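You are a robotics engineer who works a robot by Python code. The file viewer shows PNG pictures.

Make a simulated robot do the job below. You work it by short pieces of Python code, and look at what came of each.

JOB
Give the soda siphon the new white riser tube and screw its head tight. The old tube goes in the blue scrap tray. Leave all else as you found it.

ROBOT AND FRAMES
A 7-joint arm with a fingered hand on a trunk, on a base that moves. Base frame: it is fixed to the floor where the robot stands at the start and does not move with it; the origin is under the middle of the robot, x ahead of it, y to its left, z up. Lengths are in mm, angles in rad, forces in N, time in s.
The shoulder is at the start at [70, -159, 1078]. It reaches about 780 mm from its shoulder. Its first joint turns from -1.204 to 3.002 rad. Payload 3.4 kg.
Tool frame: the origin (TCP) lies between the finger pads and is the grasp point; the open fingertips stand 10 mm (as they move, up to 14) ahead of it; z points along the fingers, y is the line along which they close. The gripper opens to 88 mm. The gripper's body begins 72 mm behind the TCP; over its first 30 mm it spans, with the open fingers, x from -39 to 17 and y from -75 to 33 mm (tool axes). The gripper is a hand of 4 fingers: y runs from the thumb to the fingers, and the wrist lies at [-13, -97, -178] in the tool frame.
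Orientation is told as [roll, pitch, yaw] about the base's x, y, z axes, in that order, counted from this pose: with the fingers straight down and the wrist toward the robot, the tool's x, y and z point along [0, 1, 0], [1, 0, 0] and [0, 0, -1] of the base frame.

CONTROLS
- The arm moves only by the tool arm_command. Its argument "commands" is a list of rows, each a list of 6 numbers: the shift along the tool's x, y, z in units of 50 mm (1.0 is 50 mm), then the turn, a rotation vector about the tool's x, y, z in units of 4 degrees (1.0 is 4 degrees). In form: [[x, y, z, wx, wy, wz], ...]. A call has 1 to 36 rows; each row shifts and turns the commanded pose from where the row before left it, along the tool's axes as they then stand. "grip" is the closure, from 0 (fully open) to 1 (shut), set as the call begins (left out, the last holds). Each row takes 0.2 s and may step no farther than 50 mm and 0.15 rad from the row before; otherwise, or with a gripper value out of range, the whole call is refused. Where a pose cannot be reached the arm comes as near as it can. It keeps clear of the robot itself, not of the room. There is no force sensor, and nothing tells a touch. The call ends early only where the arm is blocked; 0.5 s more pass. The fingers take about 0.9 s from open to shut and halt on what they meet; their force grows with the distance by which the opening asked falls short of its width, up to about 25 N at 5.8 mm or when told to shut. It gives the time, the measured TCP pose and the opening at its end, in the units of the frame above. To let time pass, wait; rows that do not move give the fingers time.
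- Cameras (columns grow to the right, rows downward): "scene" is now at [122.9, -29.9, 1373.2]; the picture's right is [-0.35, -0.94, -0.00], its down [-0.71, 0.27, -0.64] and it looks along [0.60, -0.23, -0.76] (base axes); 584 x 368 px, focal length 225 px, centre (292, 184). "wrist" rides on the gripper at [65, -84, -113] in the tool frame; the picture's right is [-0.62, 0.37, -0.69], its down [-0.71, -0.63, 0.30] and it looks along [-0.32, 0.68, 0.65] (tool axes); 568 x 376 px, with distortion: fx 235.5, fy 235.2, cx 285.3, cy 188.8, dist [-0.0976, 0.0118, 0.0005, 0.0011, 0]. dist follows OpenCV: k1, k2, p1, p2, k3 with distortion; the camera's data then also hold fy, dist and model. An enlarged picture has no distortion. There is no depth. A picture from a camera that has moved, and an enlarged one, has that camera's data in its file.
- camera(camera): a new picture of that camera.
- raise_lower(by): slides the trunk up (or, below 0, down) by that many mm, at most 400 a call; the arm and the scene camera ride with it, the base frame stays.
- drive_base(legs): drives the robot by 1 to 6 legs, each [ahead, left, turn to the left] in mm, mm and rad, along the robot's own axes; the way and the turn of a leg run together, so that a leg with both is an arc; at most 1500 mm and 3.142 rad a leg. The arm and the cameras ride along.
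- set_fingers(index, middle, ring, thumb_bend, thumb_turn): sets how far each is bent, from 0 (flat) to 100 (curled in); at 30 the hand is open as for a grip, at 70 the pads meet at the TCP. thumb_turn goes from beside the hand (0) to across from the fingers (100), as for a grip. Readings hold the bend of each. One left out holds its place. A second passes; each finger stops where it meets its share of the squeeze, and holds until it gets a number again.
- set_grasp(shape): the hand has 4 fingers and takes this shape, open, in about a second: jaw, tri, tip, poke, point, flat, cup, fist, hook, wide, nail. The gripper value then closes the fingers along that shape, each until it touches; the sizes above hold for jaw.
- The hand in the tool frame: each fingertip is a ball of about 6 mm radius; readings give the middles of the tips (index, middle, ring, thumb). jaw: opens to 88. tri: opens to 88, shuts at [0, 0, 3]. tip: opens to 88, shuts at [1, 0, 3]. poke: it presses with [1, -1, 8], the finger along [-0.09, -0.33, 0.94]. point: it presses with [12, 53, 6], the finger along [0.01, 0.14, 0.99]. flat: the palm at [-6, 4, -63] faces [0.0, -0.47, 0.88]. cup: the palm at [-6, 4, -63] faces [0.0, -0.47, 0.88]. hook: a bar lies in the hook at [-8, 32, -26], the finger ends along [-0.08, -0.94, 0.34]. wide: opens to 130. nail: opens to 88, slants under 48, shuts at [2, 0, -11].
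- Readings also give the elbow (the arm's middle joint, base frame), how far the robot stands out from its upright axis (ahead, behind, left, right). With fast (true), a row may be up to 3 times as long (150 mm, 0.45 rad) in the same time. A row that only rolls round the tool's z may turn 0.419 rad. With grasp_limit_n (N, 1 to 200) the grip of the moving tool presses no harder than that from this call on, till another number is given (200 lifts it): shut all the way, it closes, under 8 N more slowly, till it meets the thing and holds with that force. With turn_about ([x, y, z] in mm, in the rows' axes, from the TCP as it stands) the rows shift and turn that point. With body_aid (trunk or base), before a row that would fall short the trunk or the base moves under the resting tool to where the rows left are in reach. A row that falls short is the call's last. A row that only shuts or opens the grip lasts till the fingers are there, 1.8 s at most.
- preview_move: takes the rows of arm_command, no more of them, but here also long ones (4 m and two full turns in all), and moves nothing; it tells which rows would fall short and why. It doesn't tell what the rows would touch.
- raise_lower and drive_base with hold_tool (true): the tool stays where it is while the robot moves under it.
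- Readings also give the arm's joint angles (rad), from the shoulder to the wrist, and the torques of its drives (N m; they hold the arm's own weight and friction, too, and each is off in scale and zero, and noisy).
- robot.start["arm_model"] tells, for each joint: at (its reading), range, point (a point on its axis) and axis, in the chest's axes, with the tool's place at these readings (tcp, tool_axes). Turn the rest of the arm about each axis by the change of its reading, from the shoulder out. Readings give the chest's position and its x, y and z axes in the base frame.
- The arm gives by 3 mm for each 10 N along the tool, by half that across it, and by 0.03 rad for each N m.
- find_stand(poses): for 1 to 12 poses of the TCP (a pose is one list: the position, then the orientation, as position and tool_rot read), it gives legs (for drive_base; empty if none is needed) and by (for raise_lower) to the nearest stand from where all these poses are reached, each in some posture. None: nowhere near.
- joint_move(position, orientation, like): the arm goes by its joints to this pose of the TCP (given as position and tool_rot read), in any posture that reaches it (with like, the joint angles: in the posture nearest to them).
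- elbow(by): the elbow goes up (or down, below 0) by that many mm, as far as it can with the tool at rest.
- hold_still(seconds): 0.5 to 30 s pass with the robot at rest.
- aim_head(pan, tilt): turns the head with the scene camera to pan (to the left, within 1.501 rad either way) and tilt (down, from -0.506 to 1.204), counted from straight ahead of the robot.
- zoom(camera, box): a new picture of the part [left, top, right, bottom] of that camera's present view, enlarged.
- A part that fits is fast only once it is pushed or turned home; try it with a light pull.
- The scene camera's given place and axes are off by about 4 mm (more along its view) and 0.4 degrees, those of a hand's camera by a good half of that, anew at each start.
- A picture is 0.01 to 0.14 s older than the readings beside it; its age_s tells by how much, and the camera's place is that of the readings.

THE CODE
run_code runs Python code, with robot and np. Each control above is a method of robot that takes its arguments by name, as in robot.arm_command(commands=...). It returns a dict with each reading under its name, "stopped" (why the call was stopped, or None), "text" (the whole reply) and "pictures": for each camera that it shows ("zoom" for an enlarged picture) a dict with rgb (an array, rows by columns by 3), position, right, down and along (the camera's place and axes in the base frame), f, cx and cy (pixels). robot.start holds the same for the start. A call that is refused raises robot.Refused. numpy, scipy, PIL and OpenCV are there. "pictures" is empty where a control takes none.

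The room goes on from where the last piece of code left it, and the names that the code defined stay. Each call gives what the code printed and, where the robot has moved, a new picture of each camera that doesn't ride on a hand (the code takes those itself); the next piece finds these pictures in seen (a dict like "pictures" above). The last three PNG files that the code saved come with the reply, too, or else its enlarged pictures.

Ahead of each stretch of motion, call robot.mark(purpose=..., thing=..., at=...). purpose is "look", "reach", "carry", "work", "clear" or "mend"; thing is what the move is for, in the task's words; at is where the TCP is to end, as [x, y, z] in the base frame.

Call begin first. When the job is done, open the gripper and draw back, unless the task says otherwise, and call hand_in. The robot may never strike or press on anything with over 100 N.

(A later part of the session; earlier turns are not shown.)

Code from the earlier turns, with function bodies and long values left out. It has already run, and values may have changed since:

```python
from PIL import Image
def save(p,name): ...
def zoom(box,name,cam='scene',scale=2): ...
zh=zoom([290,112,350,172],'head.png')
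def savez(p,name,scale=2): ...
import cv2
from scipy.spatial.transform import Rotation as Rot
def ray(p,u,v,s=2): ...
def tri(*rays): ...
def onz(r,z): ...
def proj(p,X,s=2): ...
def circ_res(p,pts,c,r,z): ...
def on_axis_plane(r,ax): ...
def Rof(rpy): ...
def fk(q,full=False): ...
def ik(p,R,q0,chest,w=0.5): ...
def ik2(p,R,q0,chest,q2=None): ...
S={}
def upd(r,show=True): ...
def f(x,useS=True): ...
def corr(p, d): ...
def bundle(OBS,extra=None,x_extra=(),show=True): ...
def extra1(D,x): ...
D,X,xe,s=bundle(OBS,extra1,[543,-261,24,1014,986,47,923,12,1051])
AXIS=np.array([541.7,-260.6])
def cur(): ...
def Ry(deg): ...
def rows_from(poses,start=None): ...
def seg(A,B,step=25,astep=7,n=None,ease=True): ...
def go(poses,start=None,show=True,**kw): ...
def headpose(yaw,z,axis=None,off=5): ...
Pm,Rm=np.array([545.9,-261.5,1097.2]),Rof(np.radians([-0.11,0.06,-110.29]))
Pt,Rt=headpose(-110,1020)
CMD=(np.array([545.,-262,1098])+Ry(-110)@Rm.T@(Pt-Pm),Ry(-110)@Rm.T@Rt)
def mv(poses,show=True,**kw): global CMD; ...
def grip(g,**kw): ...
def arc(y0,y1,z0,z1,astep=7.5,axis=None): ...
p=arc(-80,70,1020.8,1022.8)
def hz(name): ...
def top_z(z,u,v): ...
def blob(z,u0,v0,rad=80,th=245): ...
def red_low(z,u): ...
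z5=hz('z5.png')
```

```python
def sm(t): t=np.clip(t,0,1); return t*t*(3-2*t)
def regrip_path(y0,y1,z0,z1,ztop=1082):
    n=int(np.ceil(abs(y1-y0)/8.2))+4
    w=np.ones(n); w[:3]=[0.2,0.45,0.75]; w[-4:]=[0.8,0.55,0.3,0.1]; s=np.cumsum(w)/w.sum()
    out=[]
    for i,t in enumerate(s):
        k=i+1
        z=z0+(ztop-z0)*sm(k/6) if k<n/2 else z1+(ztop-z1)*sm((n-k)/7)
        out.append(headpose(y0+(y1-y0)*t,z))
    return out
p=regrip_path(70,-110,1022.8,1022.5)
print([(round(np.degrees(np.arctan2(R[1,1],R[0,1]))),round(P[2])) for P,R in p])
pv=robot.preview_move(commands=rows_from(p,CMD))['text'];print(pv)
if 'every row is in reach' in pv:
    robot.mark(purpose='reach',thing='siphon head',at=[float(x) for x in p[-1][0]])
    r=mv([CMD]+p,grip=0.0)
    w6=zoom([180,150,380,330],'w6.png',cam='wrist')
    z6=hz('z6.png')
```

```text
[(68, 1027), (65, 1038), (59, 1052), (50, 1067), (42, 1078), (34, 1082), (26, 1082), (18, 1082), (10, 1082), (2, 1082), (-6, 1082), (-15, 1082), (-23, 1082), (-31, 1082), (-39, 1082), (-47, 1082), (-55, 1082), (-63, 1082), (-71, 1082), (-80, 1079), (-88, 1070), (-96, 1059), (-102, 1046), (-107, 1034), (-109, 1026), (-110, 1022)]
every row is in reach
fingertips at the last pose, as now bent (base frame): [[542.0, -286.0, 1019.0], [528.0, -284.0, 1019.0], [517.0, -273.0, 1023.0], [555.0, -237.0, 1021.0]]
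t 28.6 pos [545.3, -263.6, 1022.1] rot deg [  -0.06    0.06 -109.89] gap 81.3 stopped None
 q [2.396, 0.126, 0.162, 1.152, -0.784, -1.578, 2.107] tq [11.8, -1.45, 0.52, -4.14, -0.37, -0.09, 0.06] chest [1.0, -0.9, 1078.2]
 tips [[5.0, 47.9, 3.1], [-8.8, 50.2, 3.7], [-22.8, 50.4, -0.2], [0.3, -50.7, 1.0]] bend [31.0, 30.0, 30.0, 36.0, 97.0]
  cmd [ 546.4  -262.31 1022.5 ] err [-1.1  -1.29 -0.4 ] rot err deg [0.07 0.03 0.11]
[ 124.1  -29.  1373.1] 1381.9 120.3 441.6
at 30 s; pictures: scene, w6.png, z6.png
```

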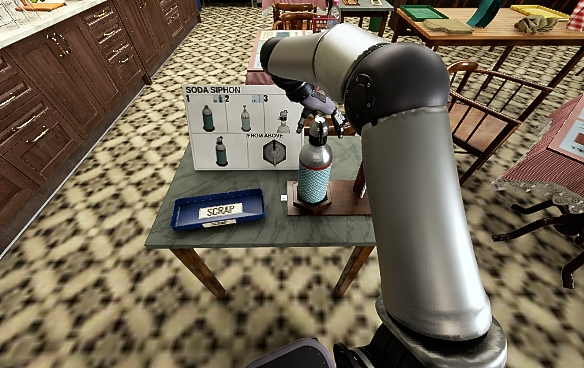

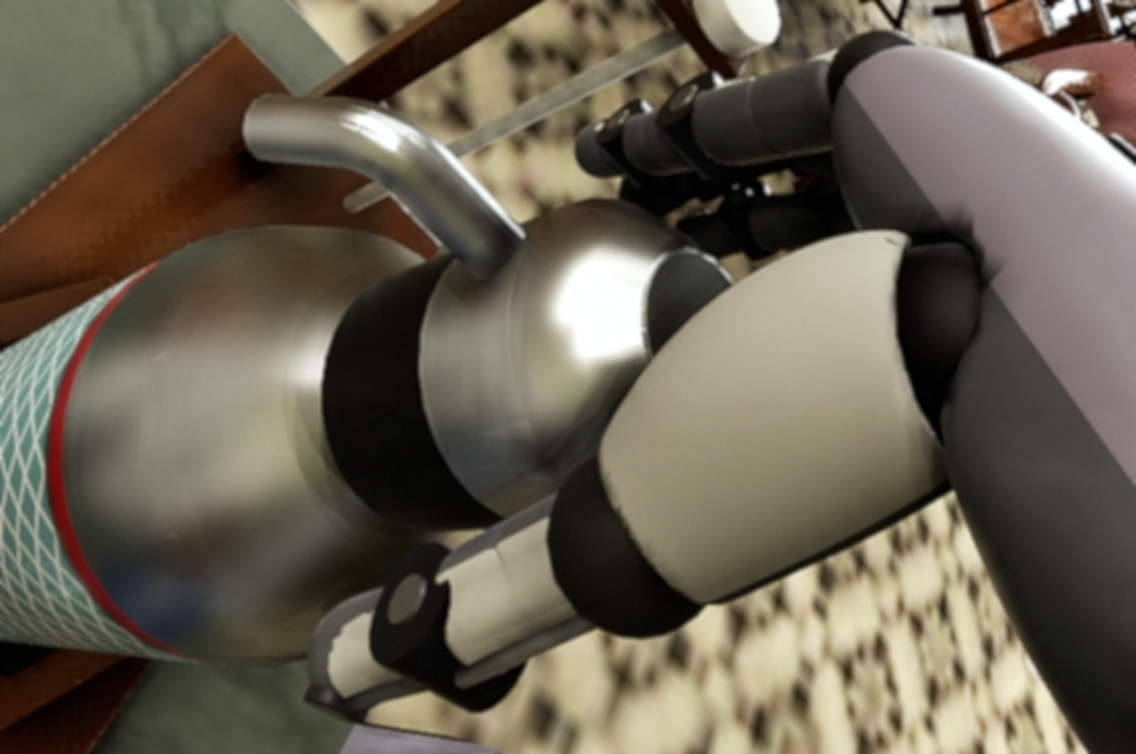

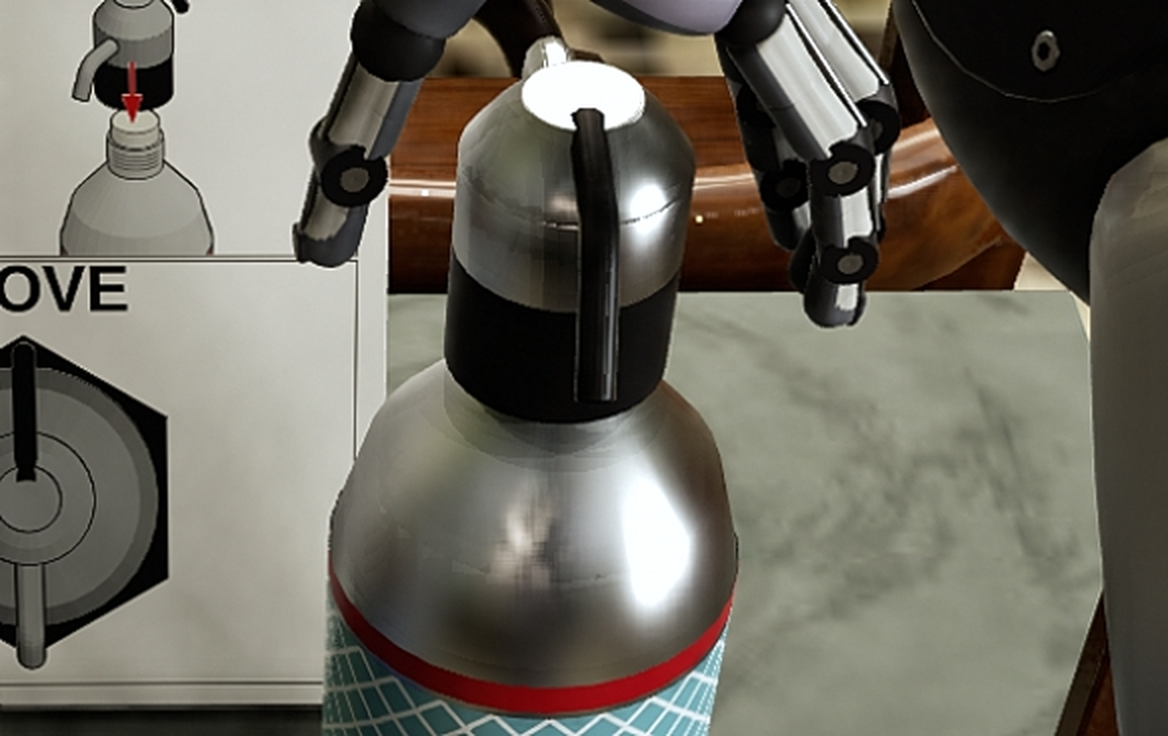

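```python
robot.mark(purpose='work',thing='siphon head',at=[float(x) for x in headpose(70,1029)[0]])
p=[CMD]+arc(-110,70,1022.5,1025)+[headpose(70,1027),headpose(70,1029)]
r=mv(p,grip=1.0)
w7=zoom([180,150,380,330],'w7.png',cam='wrist')
z7=hz('z7.png')
for z in (zh,z6,z7):
    b=blob(z,580,90); print(b, top_z(z,b[0]+b[2]/2,b[1]+b[3]), top_z(z,540,red_low(z,540)))
```

```text
t 38.6 pos [536.1, -259.6, 1024.5] rot deg [ 0.34  0.17 70.24] gap 43.0 stopped None
 q [2.281, 0.927, 0.852, 1.225, -0.578, -1.311, -1.14] tq [12.97, -6.59, 8.3, -2.17, 1.47, 0.28, 0.03] chest [1.7, -3.7, 1076.9]
 tips [[5.2, 28.0, 5.2], [-9.3, 28.8, 4.2], [-22.7, 27.9, -0.3], [0.5, -23.3, 2.2]] bend [47.0, 49.0, 50.0, 55.0, 100.0]
  cmd [ 537.   -258.89 1029.  ] err [-0.9  -0.71 -4.5 ] rot err deg [-0.04  0.38  0.24]
[ 125.1  -31.3 1372.1] 1381.9 120.3 441.6
[ 520   69  121   66 5763] [ 541.23 -261.46 1042.97] [ 538.6  -266.06  880.66]
[ 524   43  119   85 5743] [ 541.51 -260.94 1044.66] [ 539.   -265.33  880.23]
[ 503   54  122   67 5813] [ 542.87 -258.44 1045.26] [ 538.53 -266.18  879.78]
at 39 s; pictures: scene, w7.png, z7.png
```

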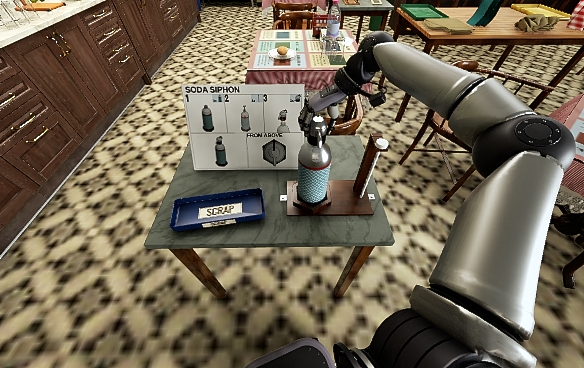

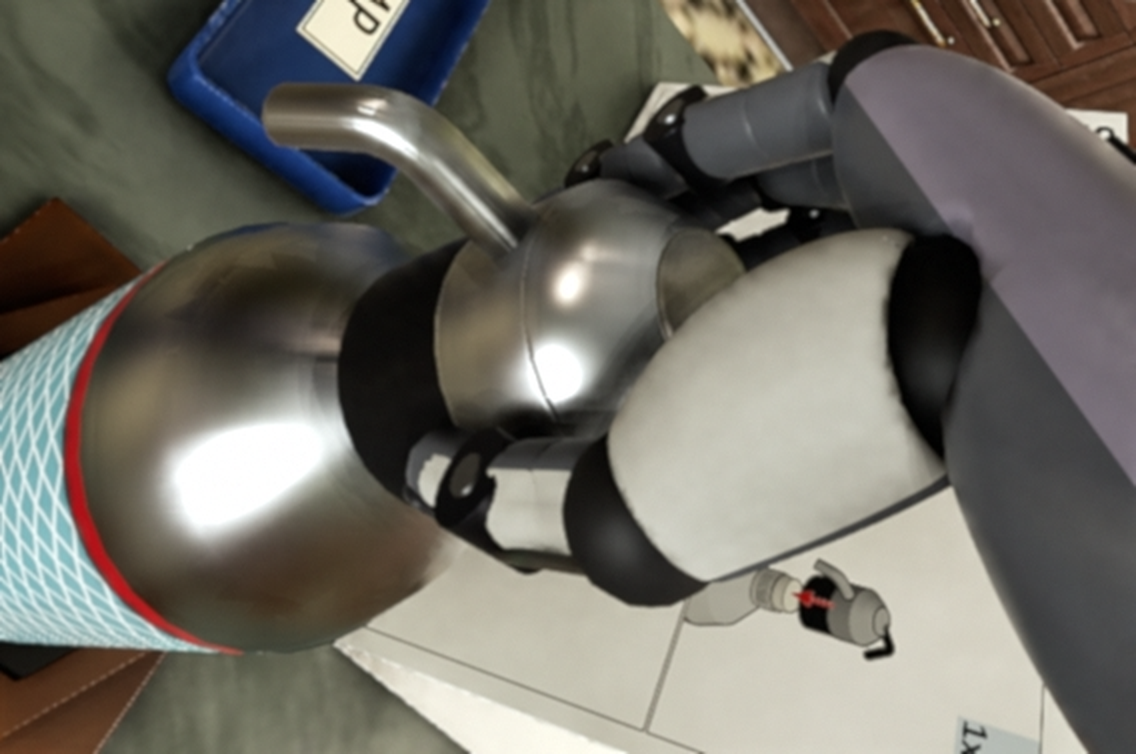

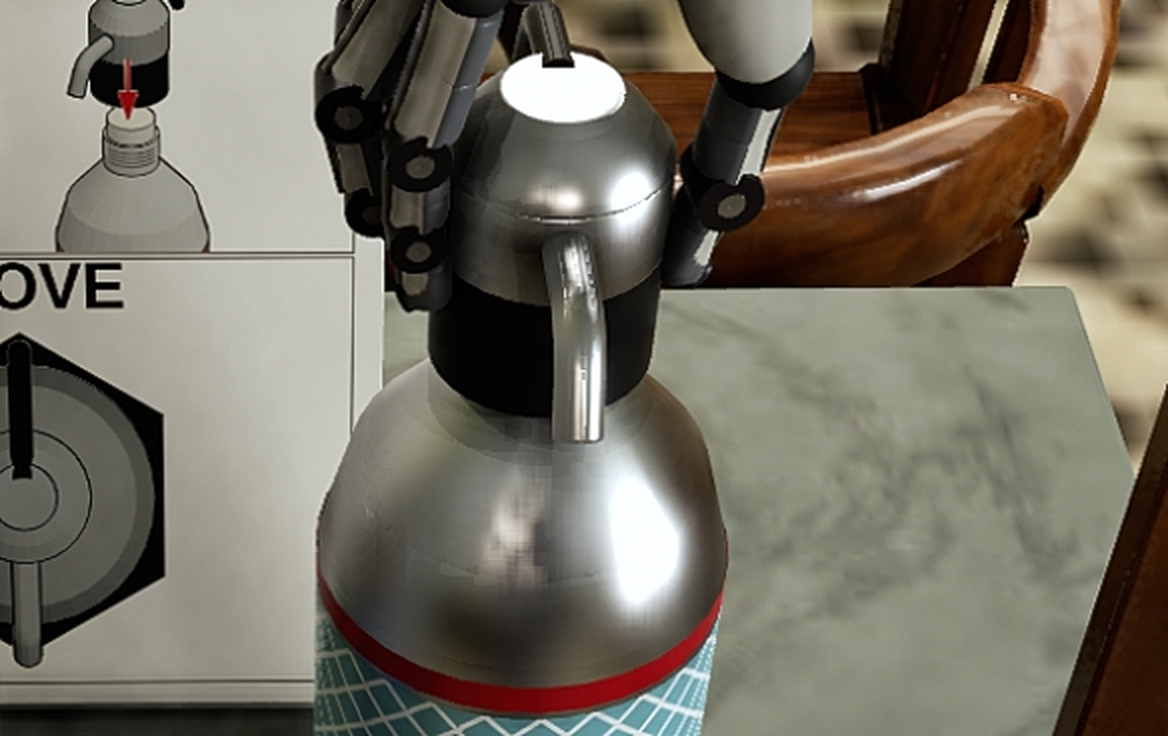

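```python
p=regrip_path(70,-110,1029,1023.5)
robot.mark(purpose='reach',thing='siphon head',at=[float(x) for x in p[-1][0]])
r=mv([CMD]+p,grip=0.0)
w8=zoom([180,150,380,330],'w8.png',cam='wrist')
z8=hz('z8.png')
for z in (zh,z6,z7,z8):
    b=blob(z,580,90); print(b, top_z(z,b[0]+b[2]/2,b[1]+b[3]), top_z(z,540,red_low(z,540)))
```

```text
t 49.4 pos [546.4, -262.3, 1023.0] rot deg [   0.11   -0.11 -110.24] gap 81.3 stopped None
 q [2.395, 0.105, 0.136, 1.143, -0.757, -1.573, 2.098] tq [12.87, -0.83, 0.38, -4.0, -0.46, -0.04, 0.04] chest [1.3, -0.9, 1076.8]
 tips [[4.3, 48.5, 3.6], [-8.8, 49.9, 2.9], [-23.4, 50.6, 0.0], [0.3, -49.2, 1.2]] bend [31.0, 30.0, 30.0, 35.0, 97.0]
  cmd [ 546.4  -262.31 1023.5 ] err [ 0.    0.01 -0.5 ] rot err deg [-0.15 -0.07 -0.24]
[ 124.1  -29.  1373.1] 1381.9 120.3 441.6
[ 520   69  121   66 5763] [ 541.23 -261.46 1042.97] [ 538.6  -266.06  880.66]
[ 524   43  119   85 5743] [ 541.51 -260.94 1044.66] [ 539.   -265.33  880.23]
[ 503   54  122   67 5813] [ 542.87 -258.44 1045.26] [ 538.53 -266.18  879.78]
[ 528   57  120   66 5679] [ 541.13 -261.62 1045.92] [ 539.02 -265.31  880.54]
at 51 s; pictures: scene, w8.png, z8.png
```

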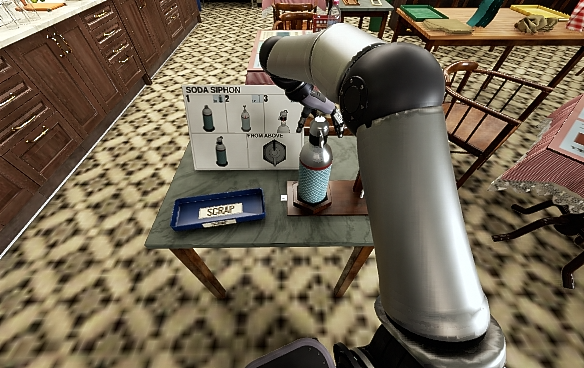

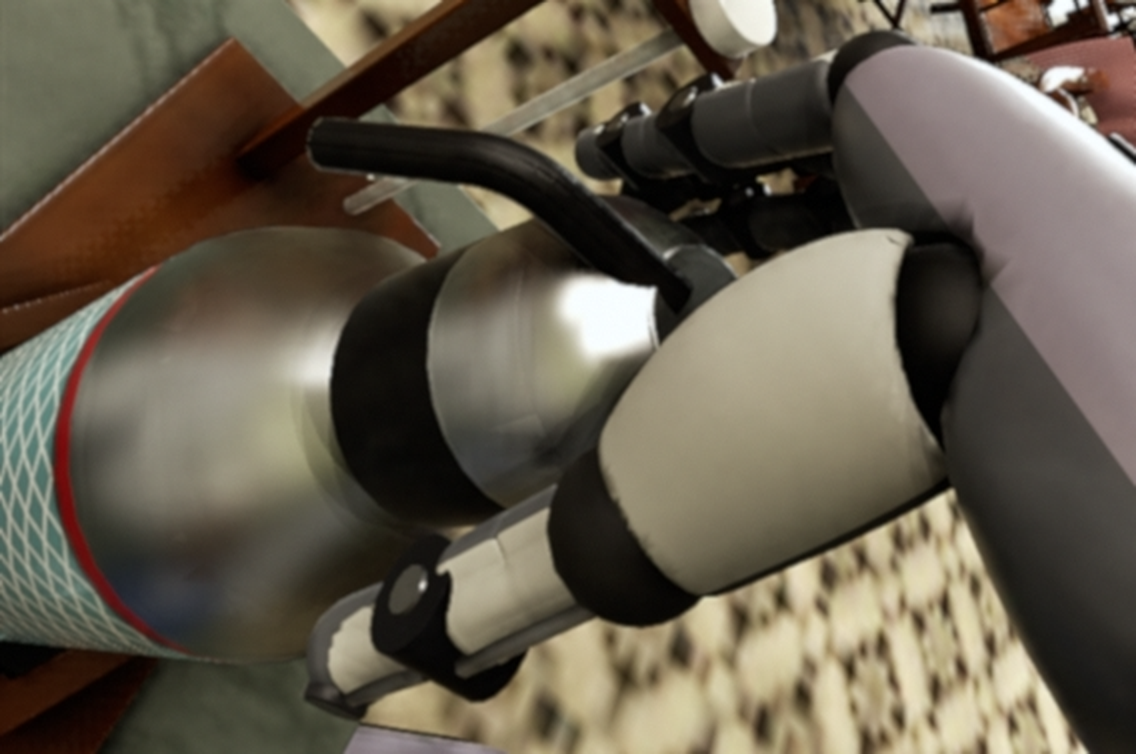

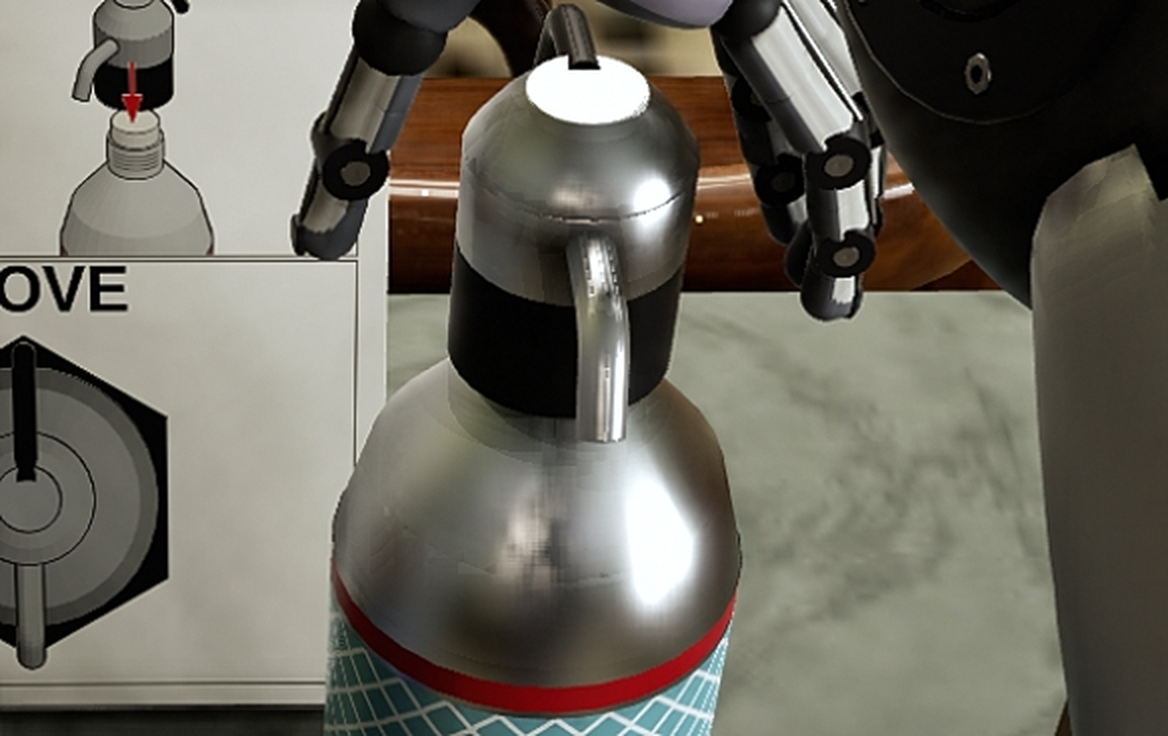

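```python
robot.mark(purpose='work',thing='siphon head',at=[float(x) for x in headpose(70,1028.5)[0]])
p=[CMD]+arc(-110,70,1023.5,1025.5)+[headpose(70,1027),headpose(70,1028.5)]
r=mv(p,grip=1.0)
w9=zoom([180,150,380,330],'w9.png',cam='wrist')
z9=hz('z9.png')
for z in (zh,z8,z9):
    b=blob(z,580,90); print(b, top_z(z,b[0]+b[2]/2,b[1]+b[3]), top_z(z,540,red_low(z,540)))
```

```text
t 59.4 pos [537.5, -259.4, 1025.8] rot deg [-0.11  0.   69.9 ] gap 36.0 stopped None
 q [2.288, 0.934, 0.846, 1.232, -0.579, -1.3, -1.138] tq [12.86, -5.73, 6.87, -1.62, 0.91, 0.24, 0.11] chest [1.6, -2.4, 1077.0]
 tips [[5.1, 27.7, 3.6], [-9.1, 29.6, 3.3], [-22.7, 27.0, 0.0], [-1.4, -22.5, 2.0]] bend [49.0, 48.0, 51.0, 59.0, 100.0]
  cmd [ 537.   -258.89 1028.5 ] err [ 0.5  -0.51 -2.7 ] rot err deg [-0.04 -0.11 -0.1 ]
[ 124.7  -30.6 1373.2] 1381.9 120.3 441.6
[ 520   69  121   66 5763] [ 541.23 -261.46 1042.97] [ 538.6  -266.06  880.66]
[ 528   57  120   66 5679] [ 541.13 -261.62 1045.92] [ 539.02 -265.31  880.54]
[ 506   31  121   84 5851] [ 542.89 -258.42 1047.62] [ 538.69 -265.9   880.37]
at 59 s; pictures: scene, w9.png, z9.png
```

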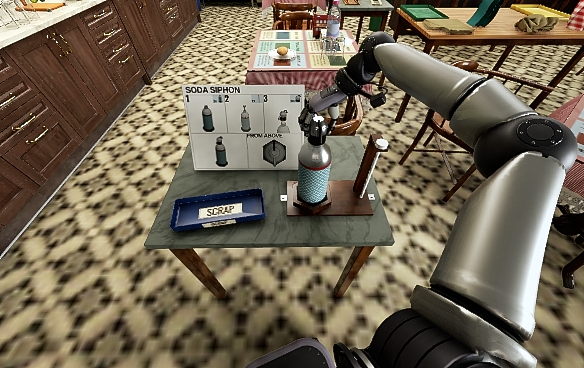

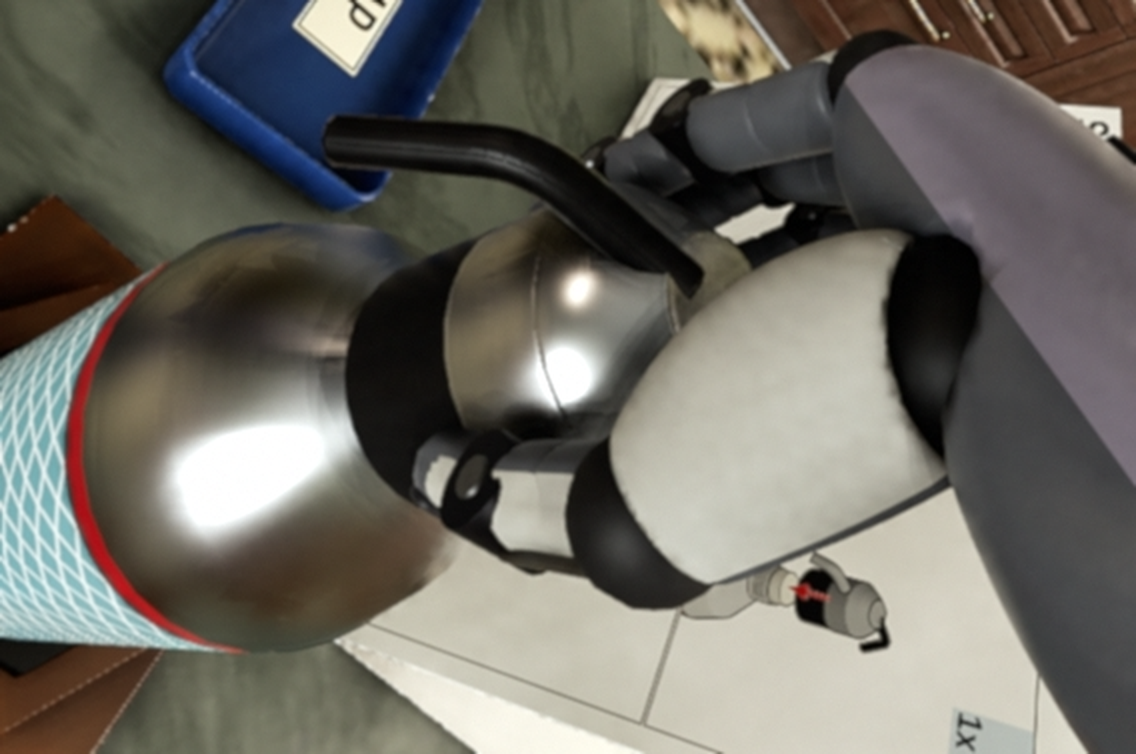

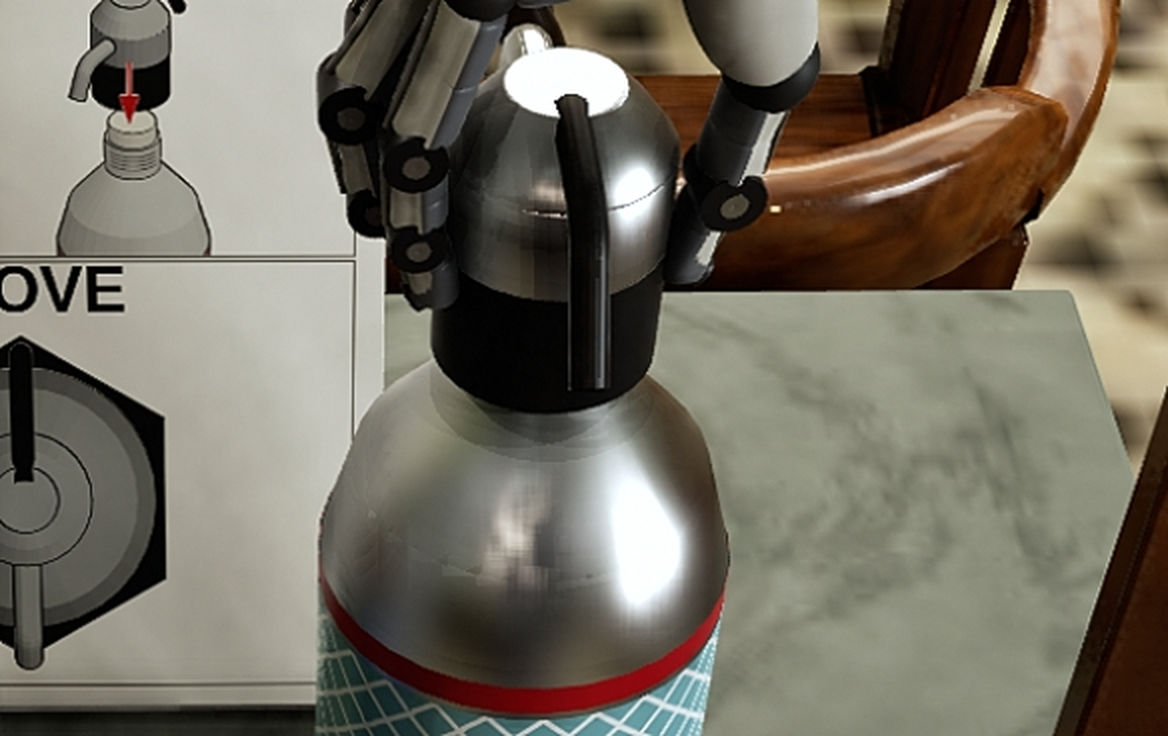

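```python
YOFF=-2.5
def headpose(yaw,z,axis=None,off=5):
    axis=AXIS if axis is None else axis
    R=Ry(yaw); return np.r_[axis,z]+off*R[:,0]+YOFF*R[:,1],R
p=regrip_path(70,-110,1028.5,1024.5,1084)
robot.mark(purpose='reach',thing='siphon head',at=[float(x) for x in p[-1][0]])
r=mv([CMD]+p,grip=0.0)
z10=hz('z10.png')
for z in (z10,):
    b=blob(z,580,90); print(b, top_z(z,b[0]+b[2]/2,b[1]+b[3]), top_z(z,540,red_low(z,540)))
```

```text
t 66.3 pos [546.1, -259.1, 1025.2] rot deg [   0.      0.17 -110.24] gap 81.3 stopped None
 q [2.402, 0.094, 0.126, 1.141, -0.738, -1.574, 2.089] tq [11.8, -1.31, 0.58, -4.51, -0.34, -0.24, 0.08] chest [0.2, -1.1, 1076.0]
 tips [[5.3, 49.7, 2.0], [-9.4, 49.6, 3.1], [-23.1, 49.9, 0.2], [0.8, -50.1, 1.0]] bend [30.0, 30.0, 30.0, 35.0, 97.0]
  cmd [ 547.25 -259.96 1024.5 ] err [-1.15  0.86  0.7 ] rot err deg [ 0.16 -0.06 -0.24]
[ 124.1  -28.9 1372.7] 1381.9 120.3 441.6
[ 529   30  120   83 5745] [ 541.19 -261.51 1047.81] [ 539.07 -265.22  880.27]
at 67 s; pictures: scene, z10.png
```

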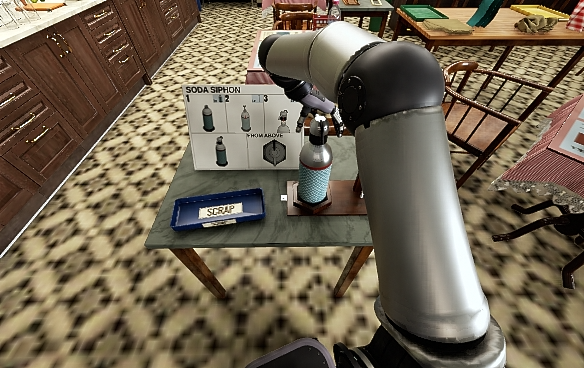

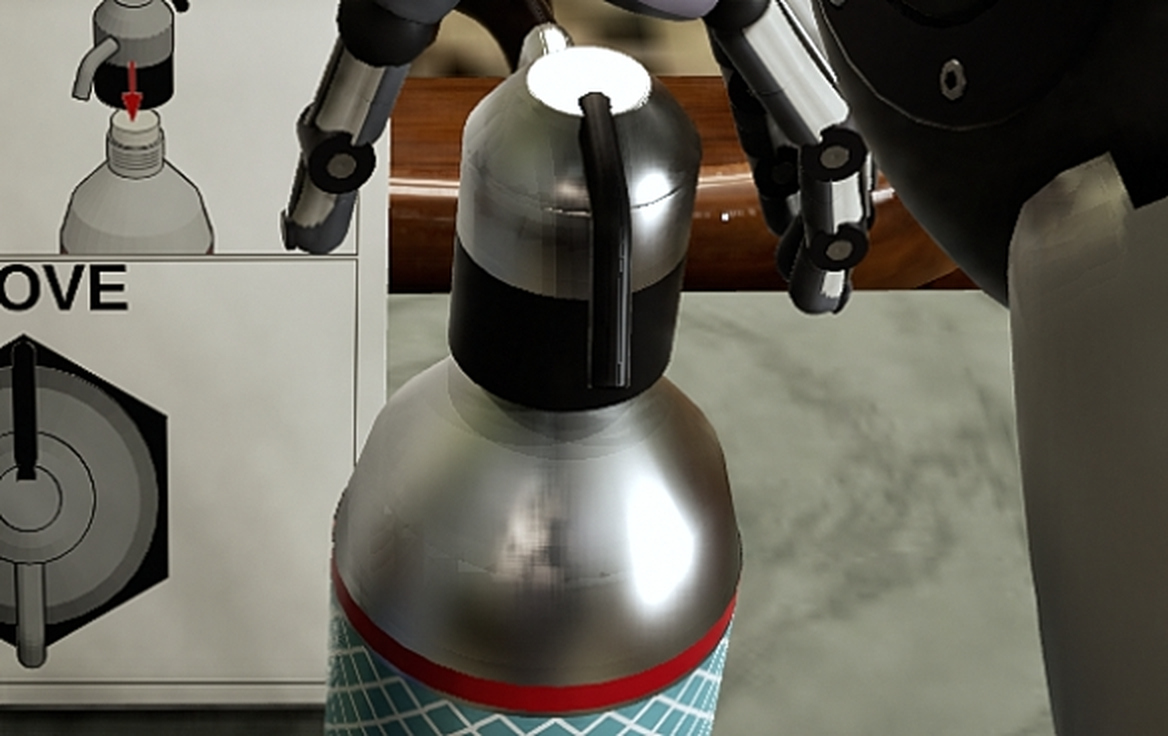

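```python
robot.mark(purpose='work',thing='siphon head',at=[float(x) for x in headpose(70,1029.5)[0]])
p=[CMD]+arc(-110,70,1024.5,1026.5)+[headpose(70,1028),headpose(70,1029.5)]
r=mv(p,grip=1.0)
w11=zoom([180,150,380,330],'w11.png',cam='wrist')
z11=hz('z11.png')
for z in (z10,z11):
    b=blob(z,580,90); print(b, top_z(z,b[0]+b[2]/2,b[1]+b[3]), top_z(z,540,red_low(z,540)))
```

```text
t 74.9 pos [535.5, -261.7, 1027.3] rot deg [ 0.34 -0.23 69.79] gap 35.9 stopped None
 q [2.299, 0.934, 0.834, 1.225, -0.565, -1.311, -1.143] tq [13.07, -5.63, 6.59, -2.33, 0.97, -0.16, 0.07] chest [1.9, -2.2, 1076.7]
 tips [[4.6, 26.7, 3.0], [-9.9, 28.8, 2.9], [-24.1, 22.8, -0.9], [-0.7, -24.0, 1.6]] bend [51.0, 50.0, 56.0, 58.0, 100.0]
  cmd [ 536.15 -261.24 1029.5 ] err [-0.65 -0.46 -2.2 ] rot err deg [ 0.33  0.24 -0.21]
[ 125.1  -30.3 1372.5] 1381.9 120.3 441.6
[ 529   30  120   83 5745] [ 541.19 -261.51 1047.81] [ 539.07 -265.22  880.27]
[ 530   47  123   66 5829] [ 540.68 -262.43 1047.9 ] [ 538.76 -265.76  878.62]
at 75 s; pictures: scene, w11.png, z11.png
```

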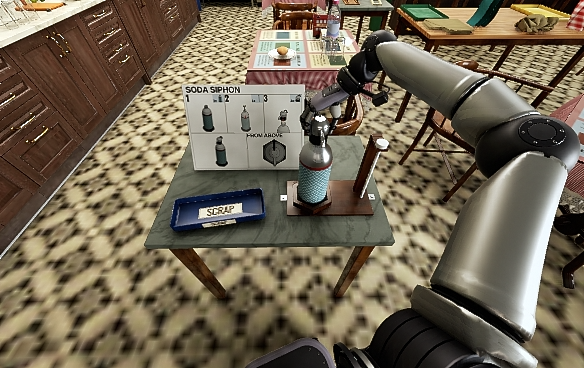

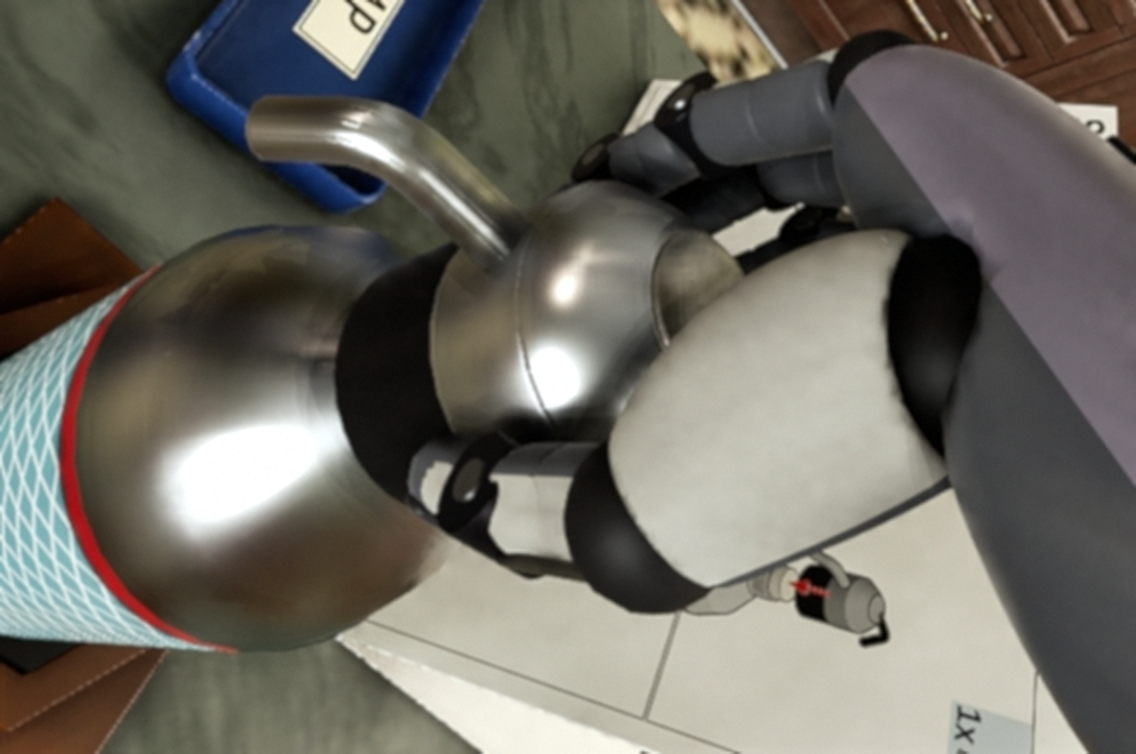

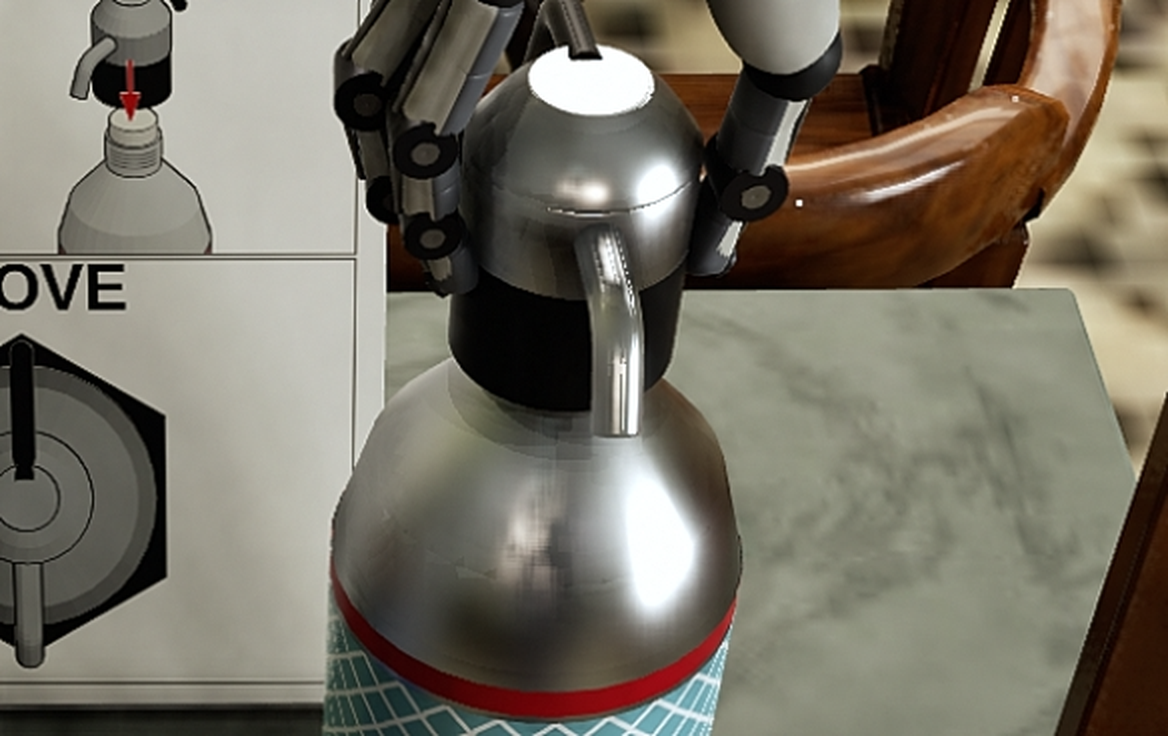

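```python
p=regrip_path(70,-110,1029.5,1026,1085)
robot.mark(purpose='reach',thing='siphon head',at=[float(x) for x in p[-1][0]])
r=mv([CMD]+p,grip=0.0)
z12=hz('z12.png')
b=blob(z12,580,80); t=top_z(z12,b[0]+b[2]/2,b[1]+b[3]); print(b, t, top_z(z12,540,red_low(z12,540)))
if r['stopped'] is None and np.hypot(t[0]-541.2,t[1]+261.5)<2.5 and 1046<t[2]<1052:
    robot.mark(purpose='work',thing='siphon head',at=[float(x) for x in headpose(70,1031)[0]])
    p=[CMD]+arc(-110,70,1026,1028)+[headpose(70,1029.5),headpose(70,1031)]
    r=mv(p,grip=1.0)
    w13=zoom([180,150,380,330],'w13.png',cam='wrist')
    z13=hz('z13.png')
    b=blob(z13,580,80); print(b, top_z(z13,b[0]+b[2]/2,b[1]+b[3]), top_z(z13,540,red_low(z13,540)))
```

```text
t 85.5 pos [545.0, -260.1, 1028.5] rot deg [  -0.34    0.11 -110.12] gap 80.1 stopped None
 q [2.402, 0.093, 0.124, 1.134, -0.737, -1.581, 2.08] tq [11.98, -1.25, 0.43, -4.77, -0.34, -0.24, 0.06] chest [0.7, -0.8, 1078.1]
 tips [[4.3, 50.3, 1.8], [-9.7, 50.2, 3.1], [-23.3, 50.9, 0.4], [-0.4, -50.3, 0.8]] bend [30.0, 30.0, 29.0, 37.0, 97.0]
  cmd [ 547.25 -259.96 1026.  ] err [-2.25 -0.14  2.5 ] rot err deg [ 0.23  0.28 -0.12]
[ 124.1  -29.  1373.1] 1381.9 120.3 441.6
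[ 527   43  122   66 5693] [ 541.29 -261.34 1049.15] [ 539.02 -265.3   880.59]
t 93.5 pos [534.4, -260.9, 1030.6] rot deg [ 0.34 -0.29 69.67] gap 34.8 stopped None
 q [2.309, 0.934, 0.826, 1.229, -0.562, -1.311, -1.14] tq [12.96, -5.05, 6.43, -2.24, 0.69, 0.03, 0.13] chest [0.7, -2.0, 1076.9]
 tips [[5.3, 26.5, 2.9], [-8.8, 27.5, 2.0], [-22.8, 22.0, 0.3], [0.0, -23.4, 2.8]] bend [51.0, 50.0, 56.0, 55.0, 100.0]
  cmd [ 536.15 -261.24 1031.  ] err [-1.75  0.34 -0.4 ] rot err deg [ 0.39  0.22 -0.33]
[ 125.2  -30.3 1372.7] 1381.9 120.3 441.6
[ 539   21  123   88 6044] [ 539.87 -263.85 1049.25] [ 538.76 -265.76  878.36]
at 93 s; pictures: scene, z12.png, w13.png, z13.png
```

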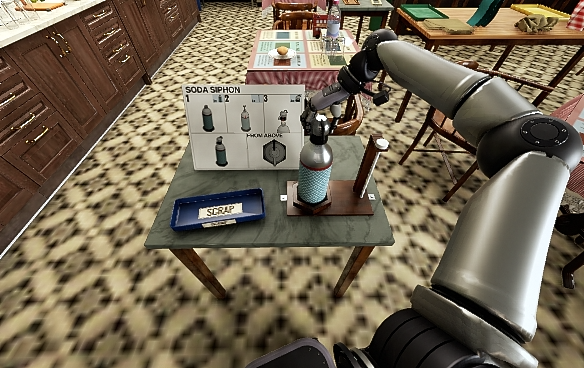

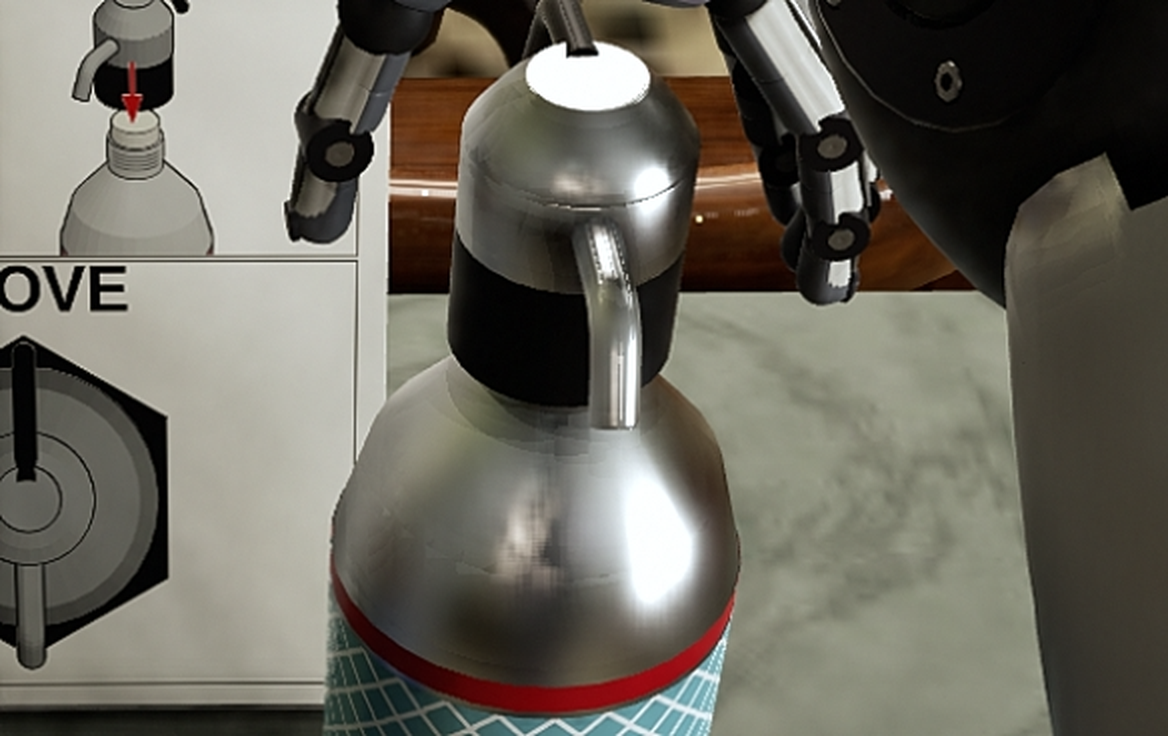

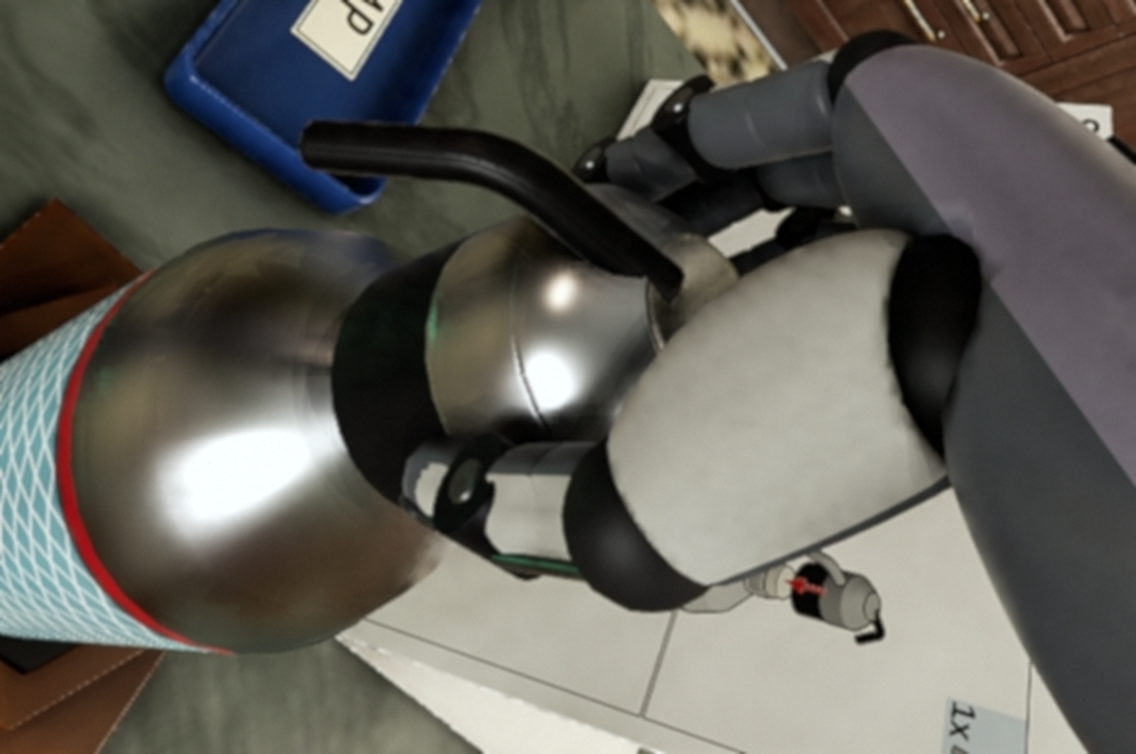

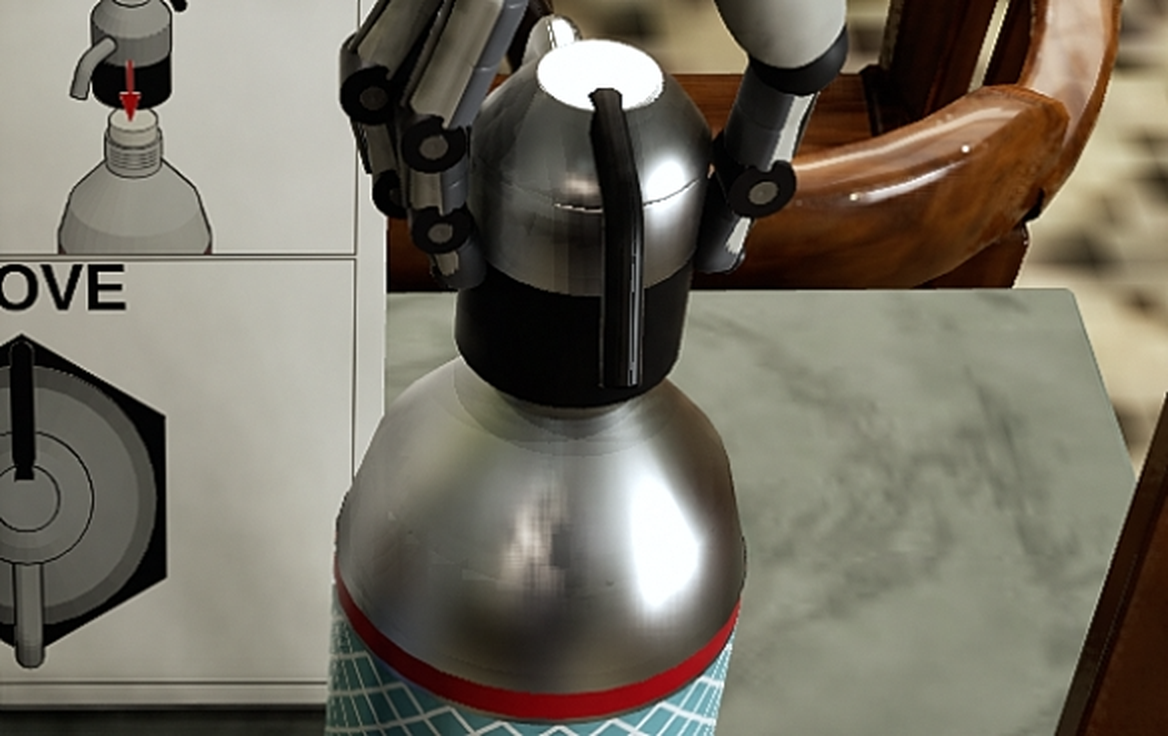

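```python
YOFF=-1.0
p=[headpose(70,1033,off=4),headpose(70,1035,off=3.5)]
r=mv(p)
z14=hz('z14.png')
b=blob(z14,580,70); print(b, top_z(z14,b[0]+b[2]/2,b[1]+b[3]), top_z(z14,540,red_low(z14,540)))
```

```text
t 94.4 pos [536.4, -261.1, 1031.8] rot deg [ 0.23 -0.11 69.67] gap 34.7 stopped None
 q [2.307, 0.922, 0.827, 1.218, -0.56, -1.312, -1.14] tq [16.15, -5.58, 8.86, -3.0, 1.37, 0.58, 0.14] chest [1.1, -2.4, 1076.9]
 tips [[5.3, 26.5, 2.9], [-8.8, 27.5, 2.0], [-22.8, 22.0, 0.3], [-0.4, -24.8, 2.7]] bend [51.0, 50.0, 56.0, 55.0, 100.0]
  cmd [ 538.07 -260.34 1035.  ] err [-1.67 -0.76 -3.2 ] rot err deg [ 0.19  0.18 -0.33]
[ 125.8  -30.8 1372.6] 1381.9 120.3 441.6
[ 527   11  123   85 5927] [ 541.09 -261.7  1051.97] [ 538.8  -265.69  881.27]
at 94 s; pictures: scene, z14.png
```

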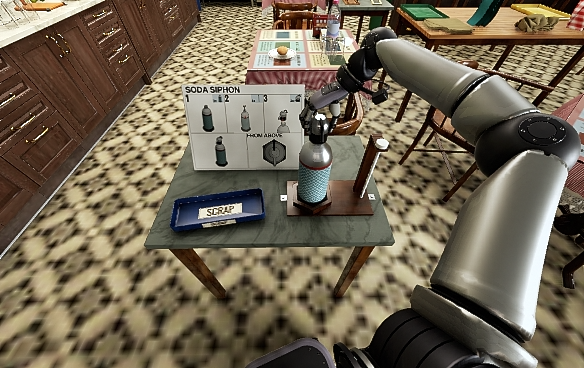

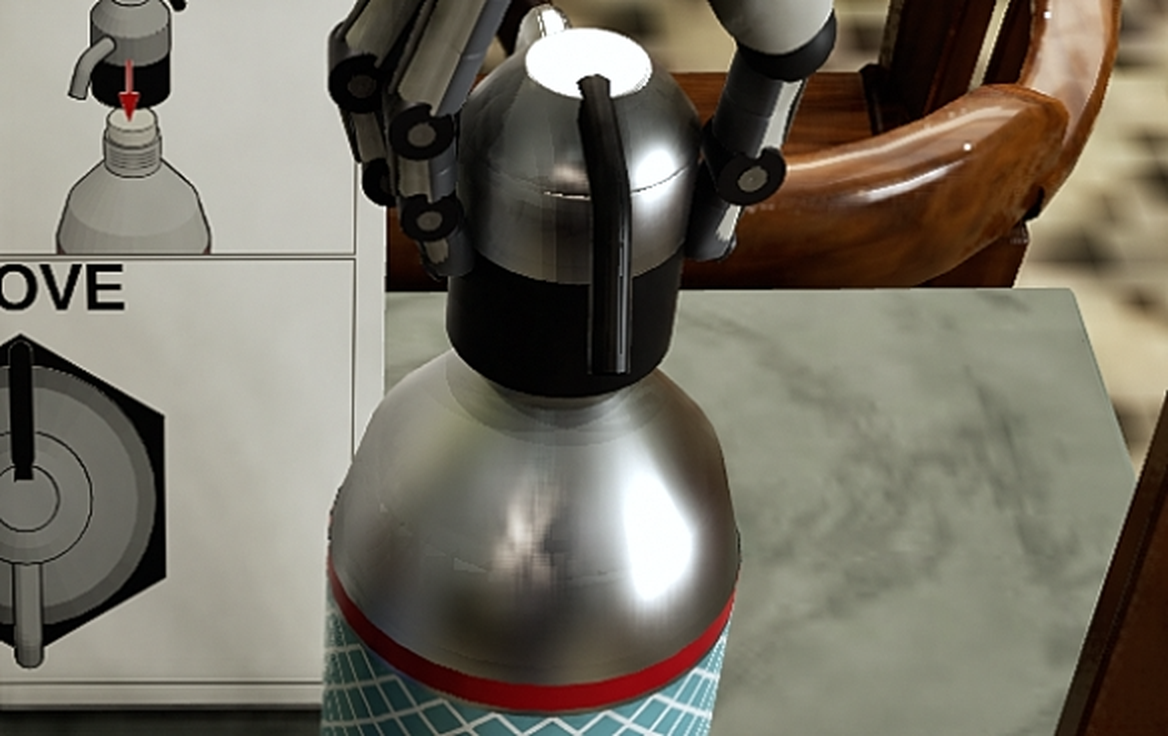

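```python
YOFF=-1.8
def stroke_off(zg,name):
    p=regrip_path(70,-110,CMD[0][2],zg,zg+59)
    robot.mark(purpose='reach',thing='siphon head',at=[float(x) for x in p[-1][0]])
    r=mv([CMD]+p,grip=0.0)
    za=hz(name+'a.png')
    b=blob(za,580,70); t=top_z(za,b[0]+b[2]/2,b[1]+b[3]); print(b, t, top_z(za,540,red_low(za,540)))
    if r['stopped'] is None and np.hypot(t[0]-541.2,t[1]+261.5)<2.5:
        robot.mark(purpose='work',thing='siphon head',at=[float(x) for x in headpose(70,zg+6)[0]])
        p=[CMD]+arc(-110,70,zg,zg+2.5)+[headpose(70,zg+4.5),headpose(70,zg+6)]
        r=mv(p,grip=1.0)
        w=zoom([180,150,380,330],name+'w.png',cam='wrist')
        zb=hz(name+'b.png')
        b=blob(zb,580,60); print(b, top_z(zb,b[0]+b[2]/2,b[1]+b[3]), top_z(zb,540,red_low(zb,540)))
        return za,w,zb
def headpose(yaw,z,axis=None,off=4.5):
    axis=AXIS if axis is None else axis
    R=Ry(yaw); return np.r_[axis,z]+off*R[:,0]+YOFF*R[:,1],R
o6=stroke_off(1027,'k6')
```

```text
t 105.1 pos [545.1, -262.3, 1028.5] rot deg [  -0.11    0.   -110.24] gap 80.6 stopped None
 q [2.407, 0.066, 0.073, 1.141, -0.689, -1.555, 2.061] tq [12.02, -0.27, 0.12, -4.41, -0.33, -0.2, -0.03] chest [1.0, -1.1, 1077.8]
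 tips [[5.1, 49.2, 2.6], [-9.8, 50.3, 2.1], [-22.7, 50.5, 0.1], [0.1, -50.9, 1.6]] bend [31.0, 30.0, 30.0, 34.0, 97.0]
  cmd [ 546.54 -260.45 1027.  ] err [-1.44 -1.85  1.5 ] rot err deg [ 0.04  0.11 -0.24]
[ 124.1  -29.  1373.8] 1381.9 120.3 441.6
[ 528   21  121   84 5759] [ 541.29 -261.34 1050.78] [ 538.99 -265.36  880.44]
t 113.1 pos [535.8, -261.5, 1030.4] rot deg [ 0.52 -0.23 69.44] gap 33.6 stopped None
 q [2.306, 0.925, 0.827, 1.215, -0.559, -1.314, -1.138] tq [13.69, -5.85, 8.08, -3.05, 0.99, 0.38, 0.1] chest [1.7, -2.4, 1076.9]
 tips [[5.2, 24.7, 4.2], [-9.9, 26.1, 4.2], [-23.2, 19.8, -1.0], [-1.0, -25.7, 2.0]] bend [53.0, 52.0, 58.0, 55.0, 100.0]
  cmd [ 536.86 -260.75 1033.  ] err [-1.06 -0.75 -2.6 ] rot err deg [ 0.39  0.4  -0.56]
[ 125.5  -30.4 1372.2] 1381.9 120.3 441.6
[ 545   29  123   66 5803] [ 539.44 -264.59 1052.1 ] [ 538.85 -265.61  880.08]
at 113 s; pictures: scene, k6a.png, k6w.png, k6b.png
```

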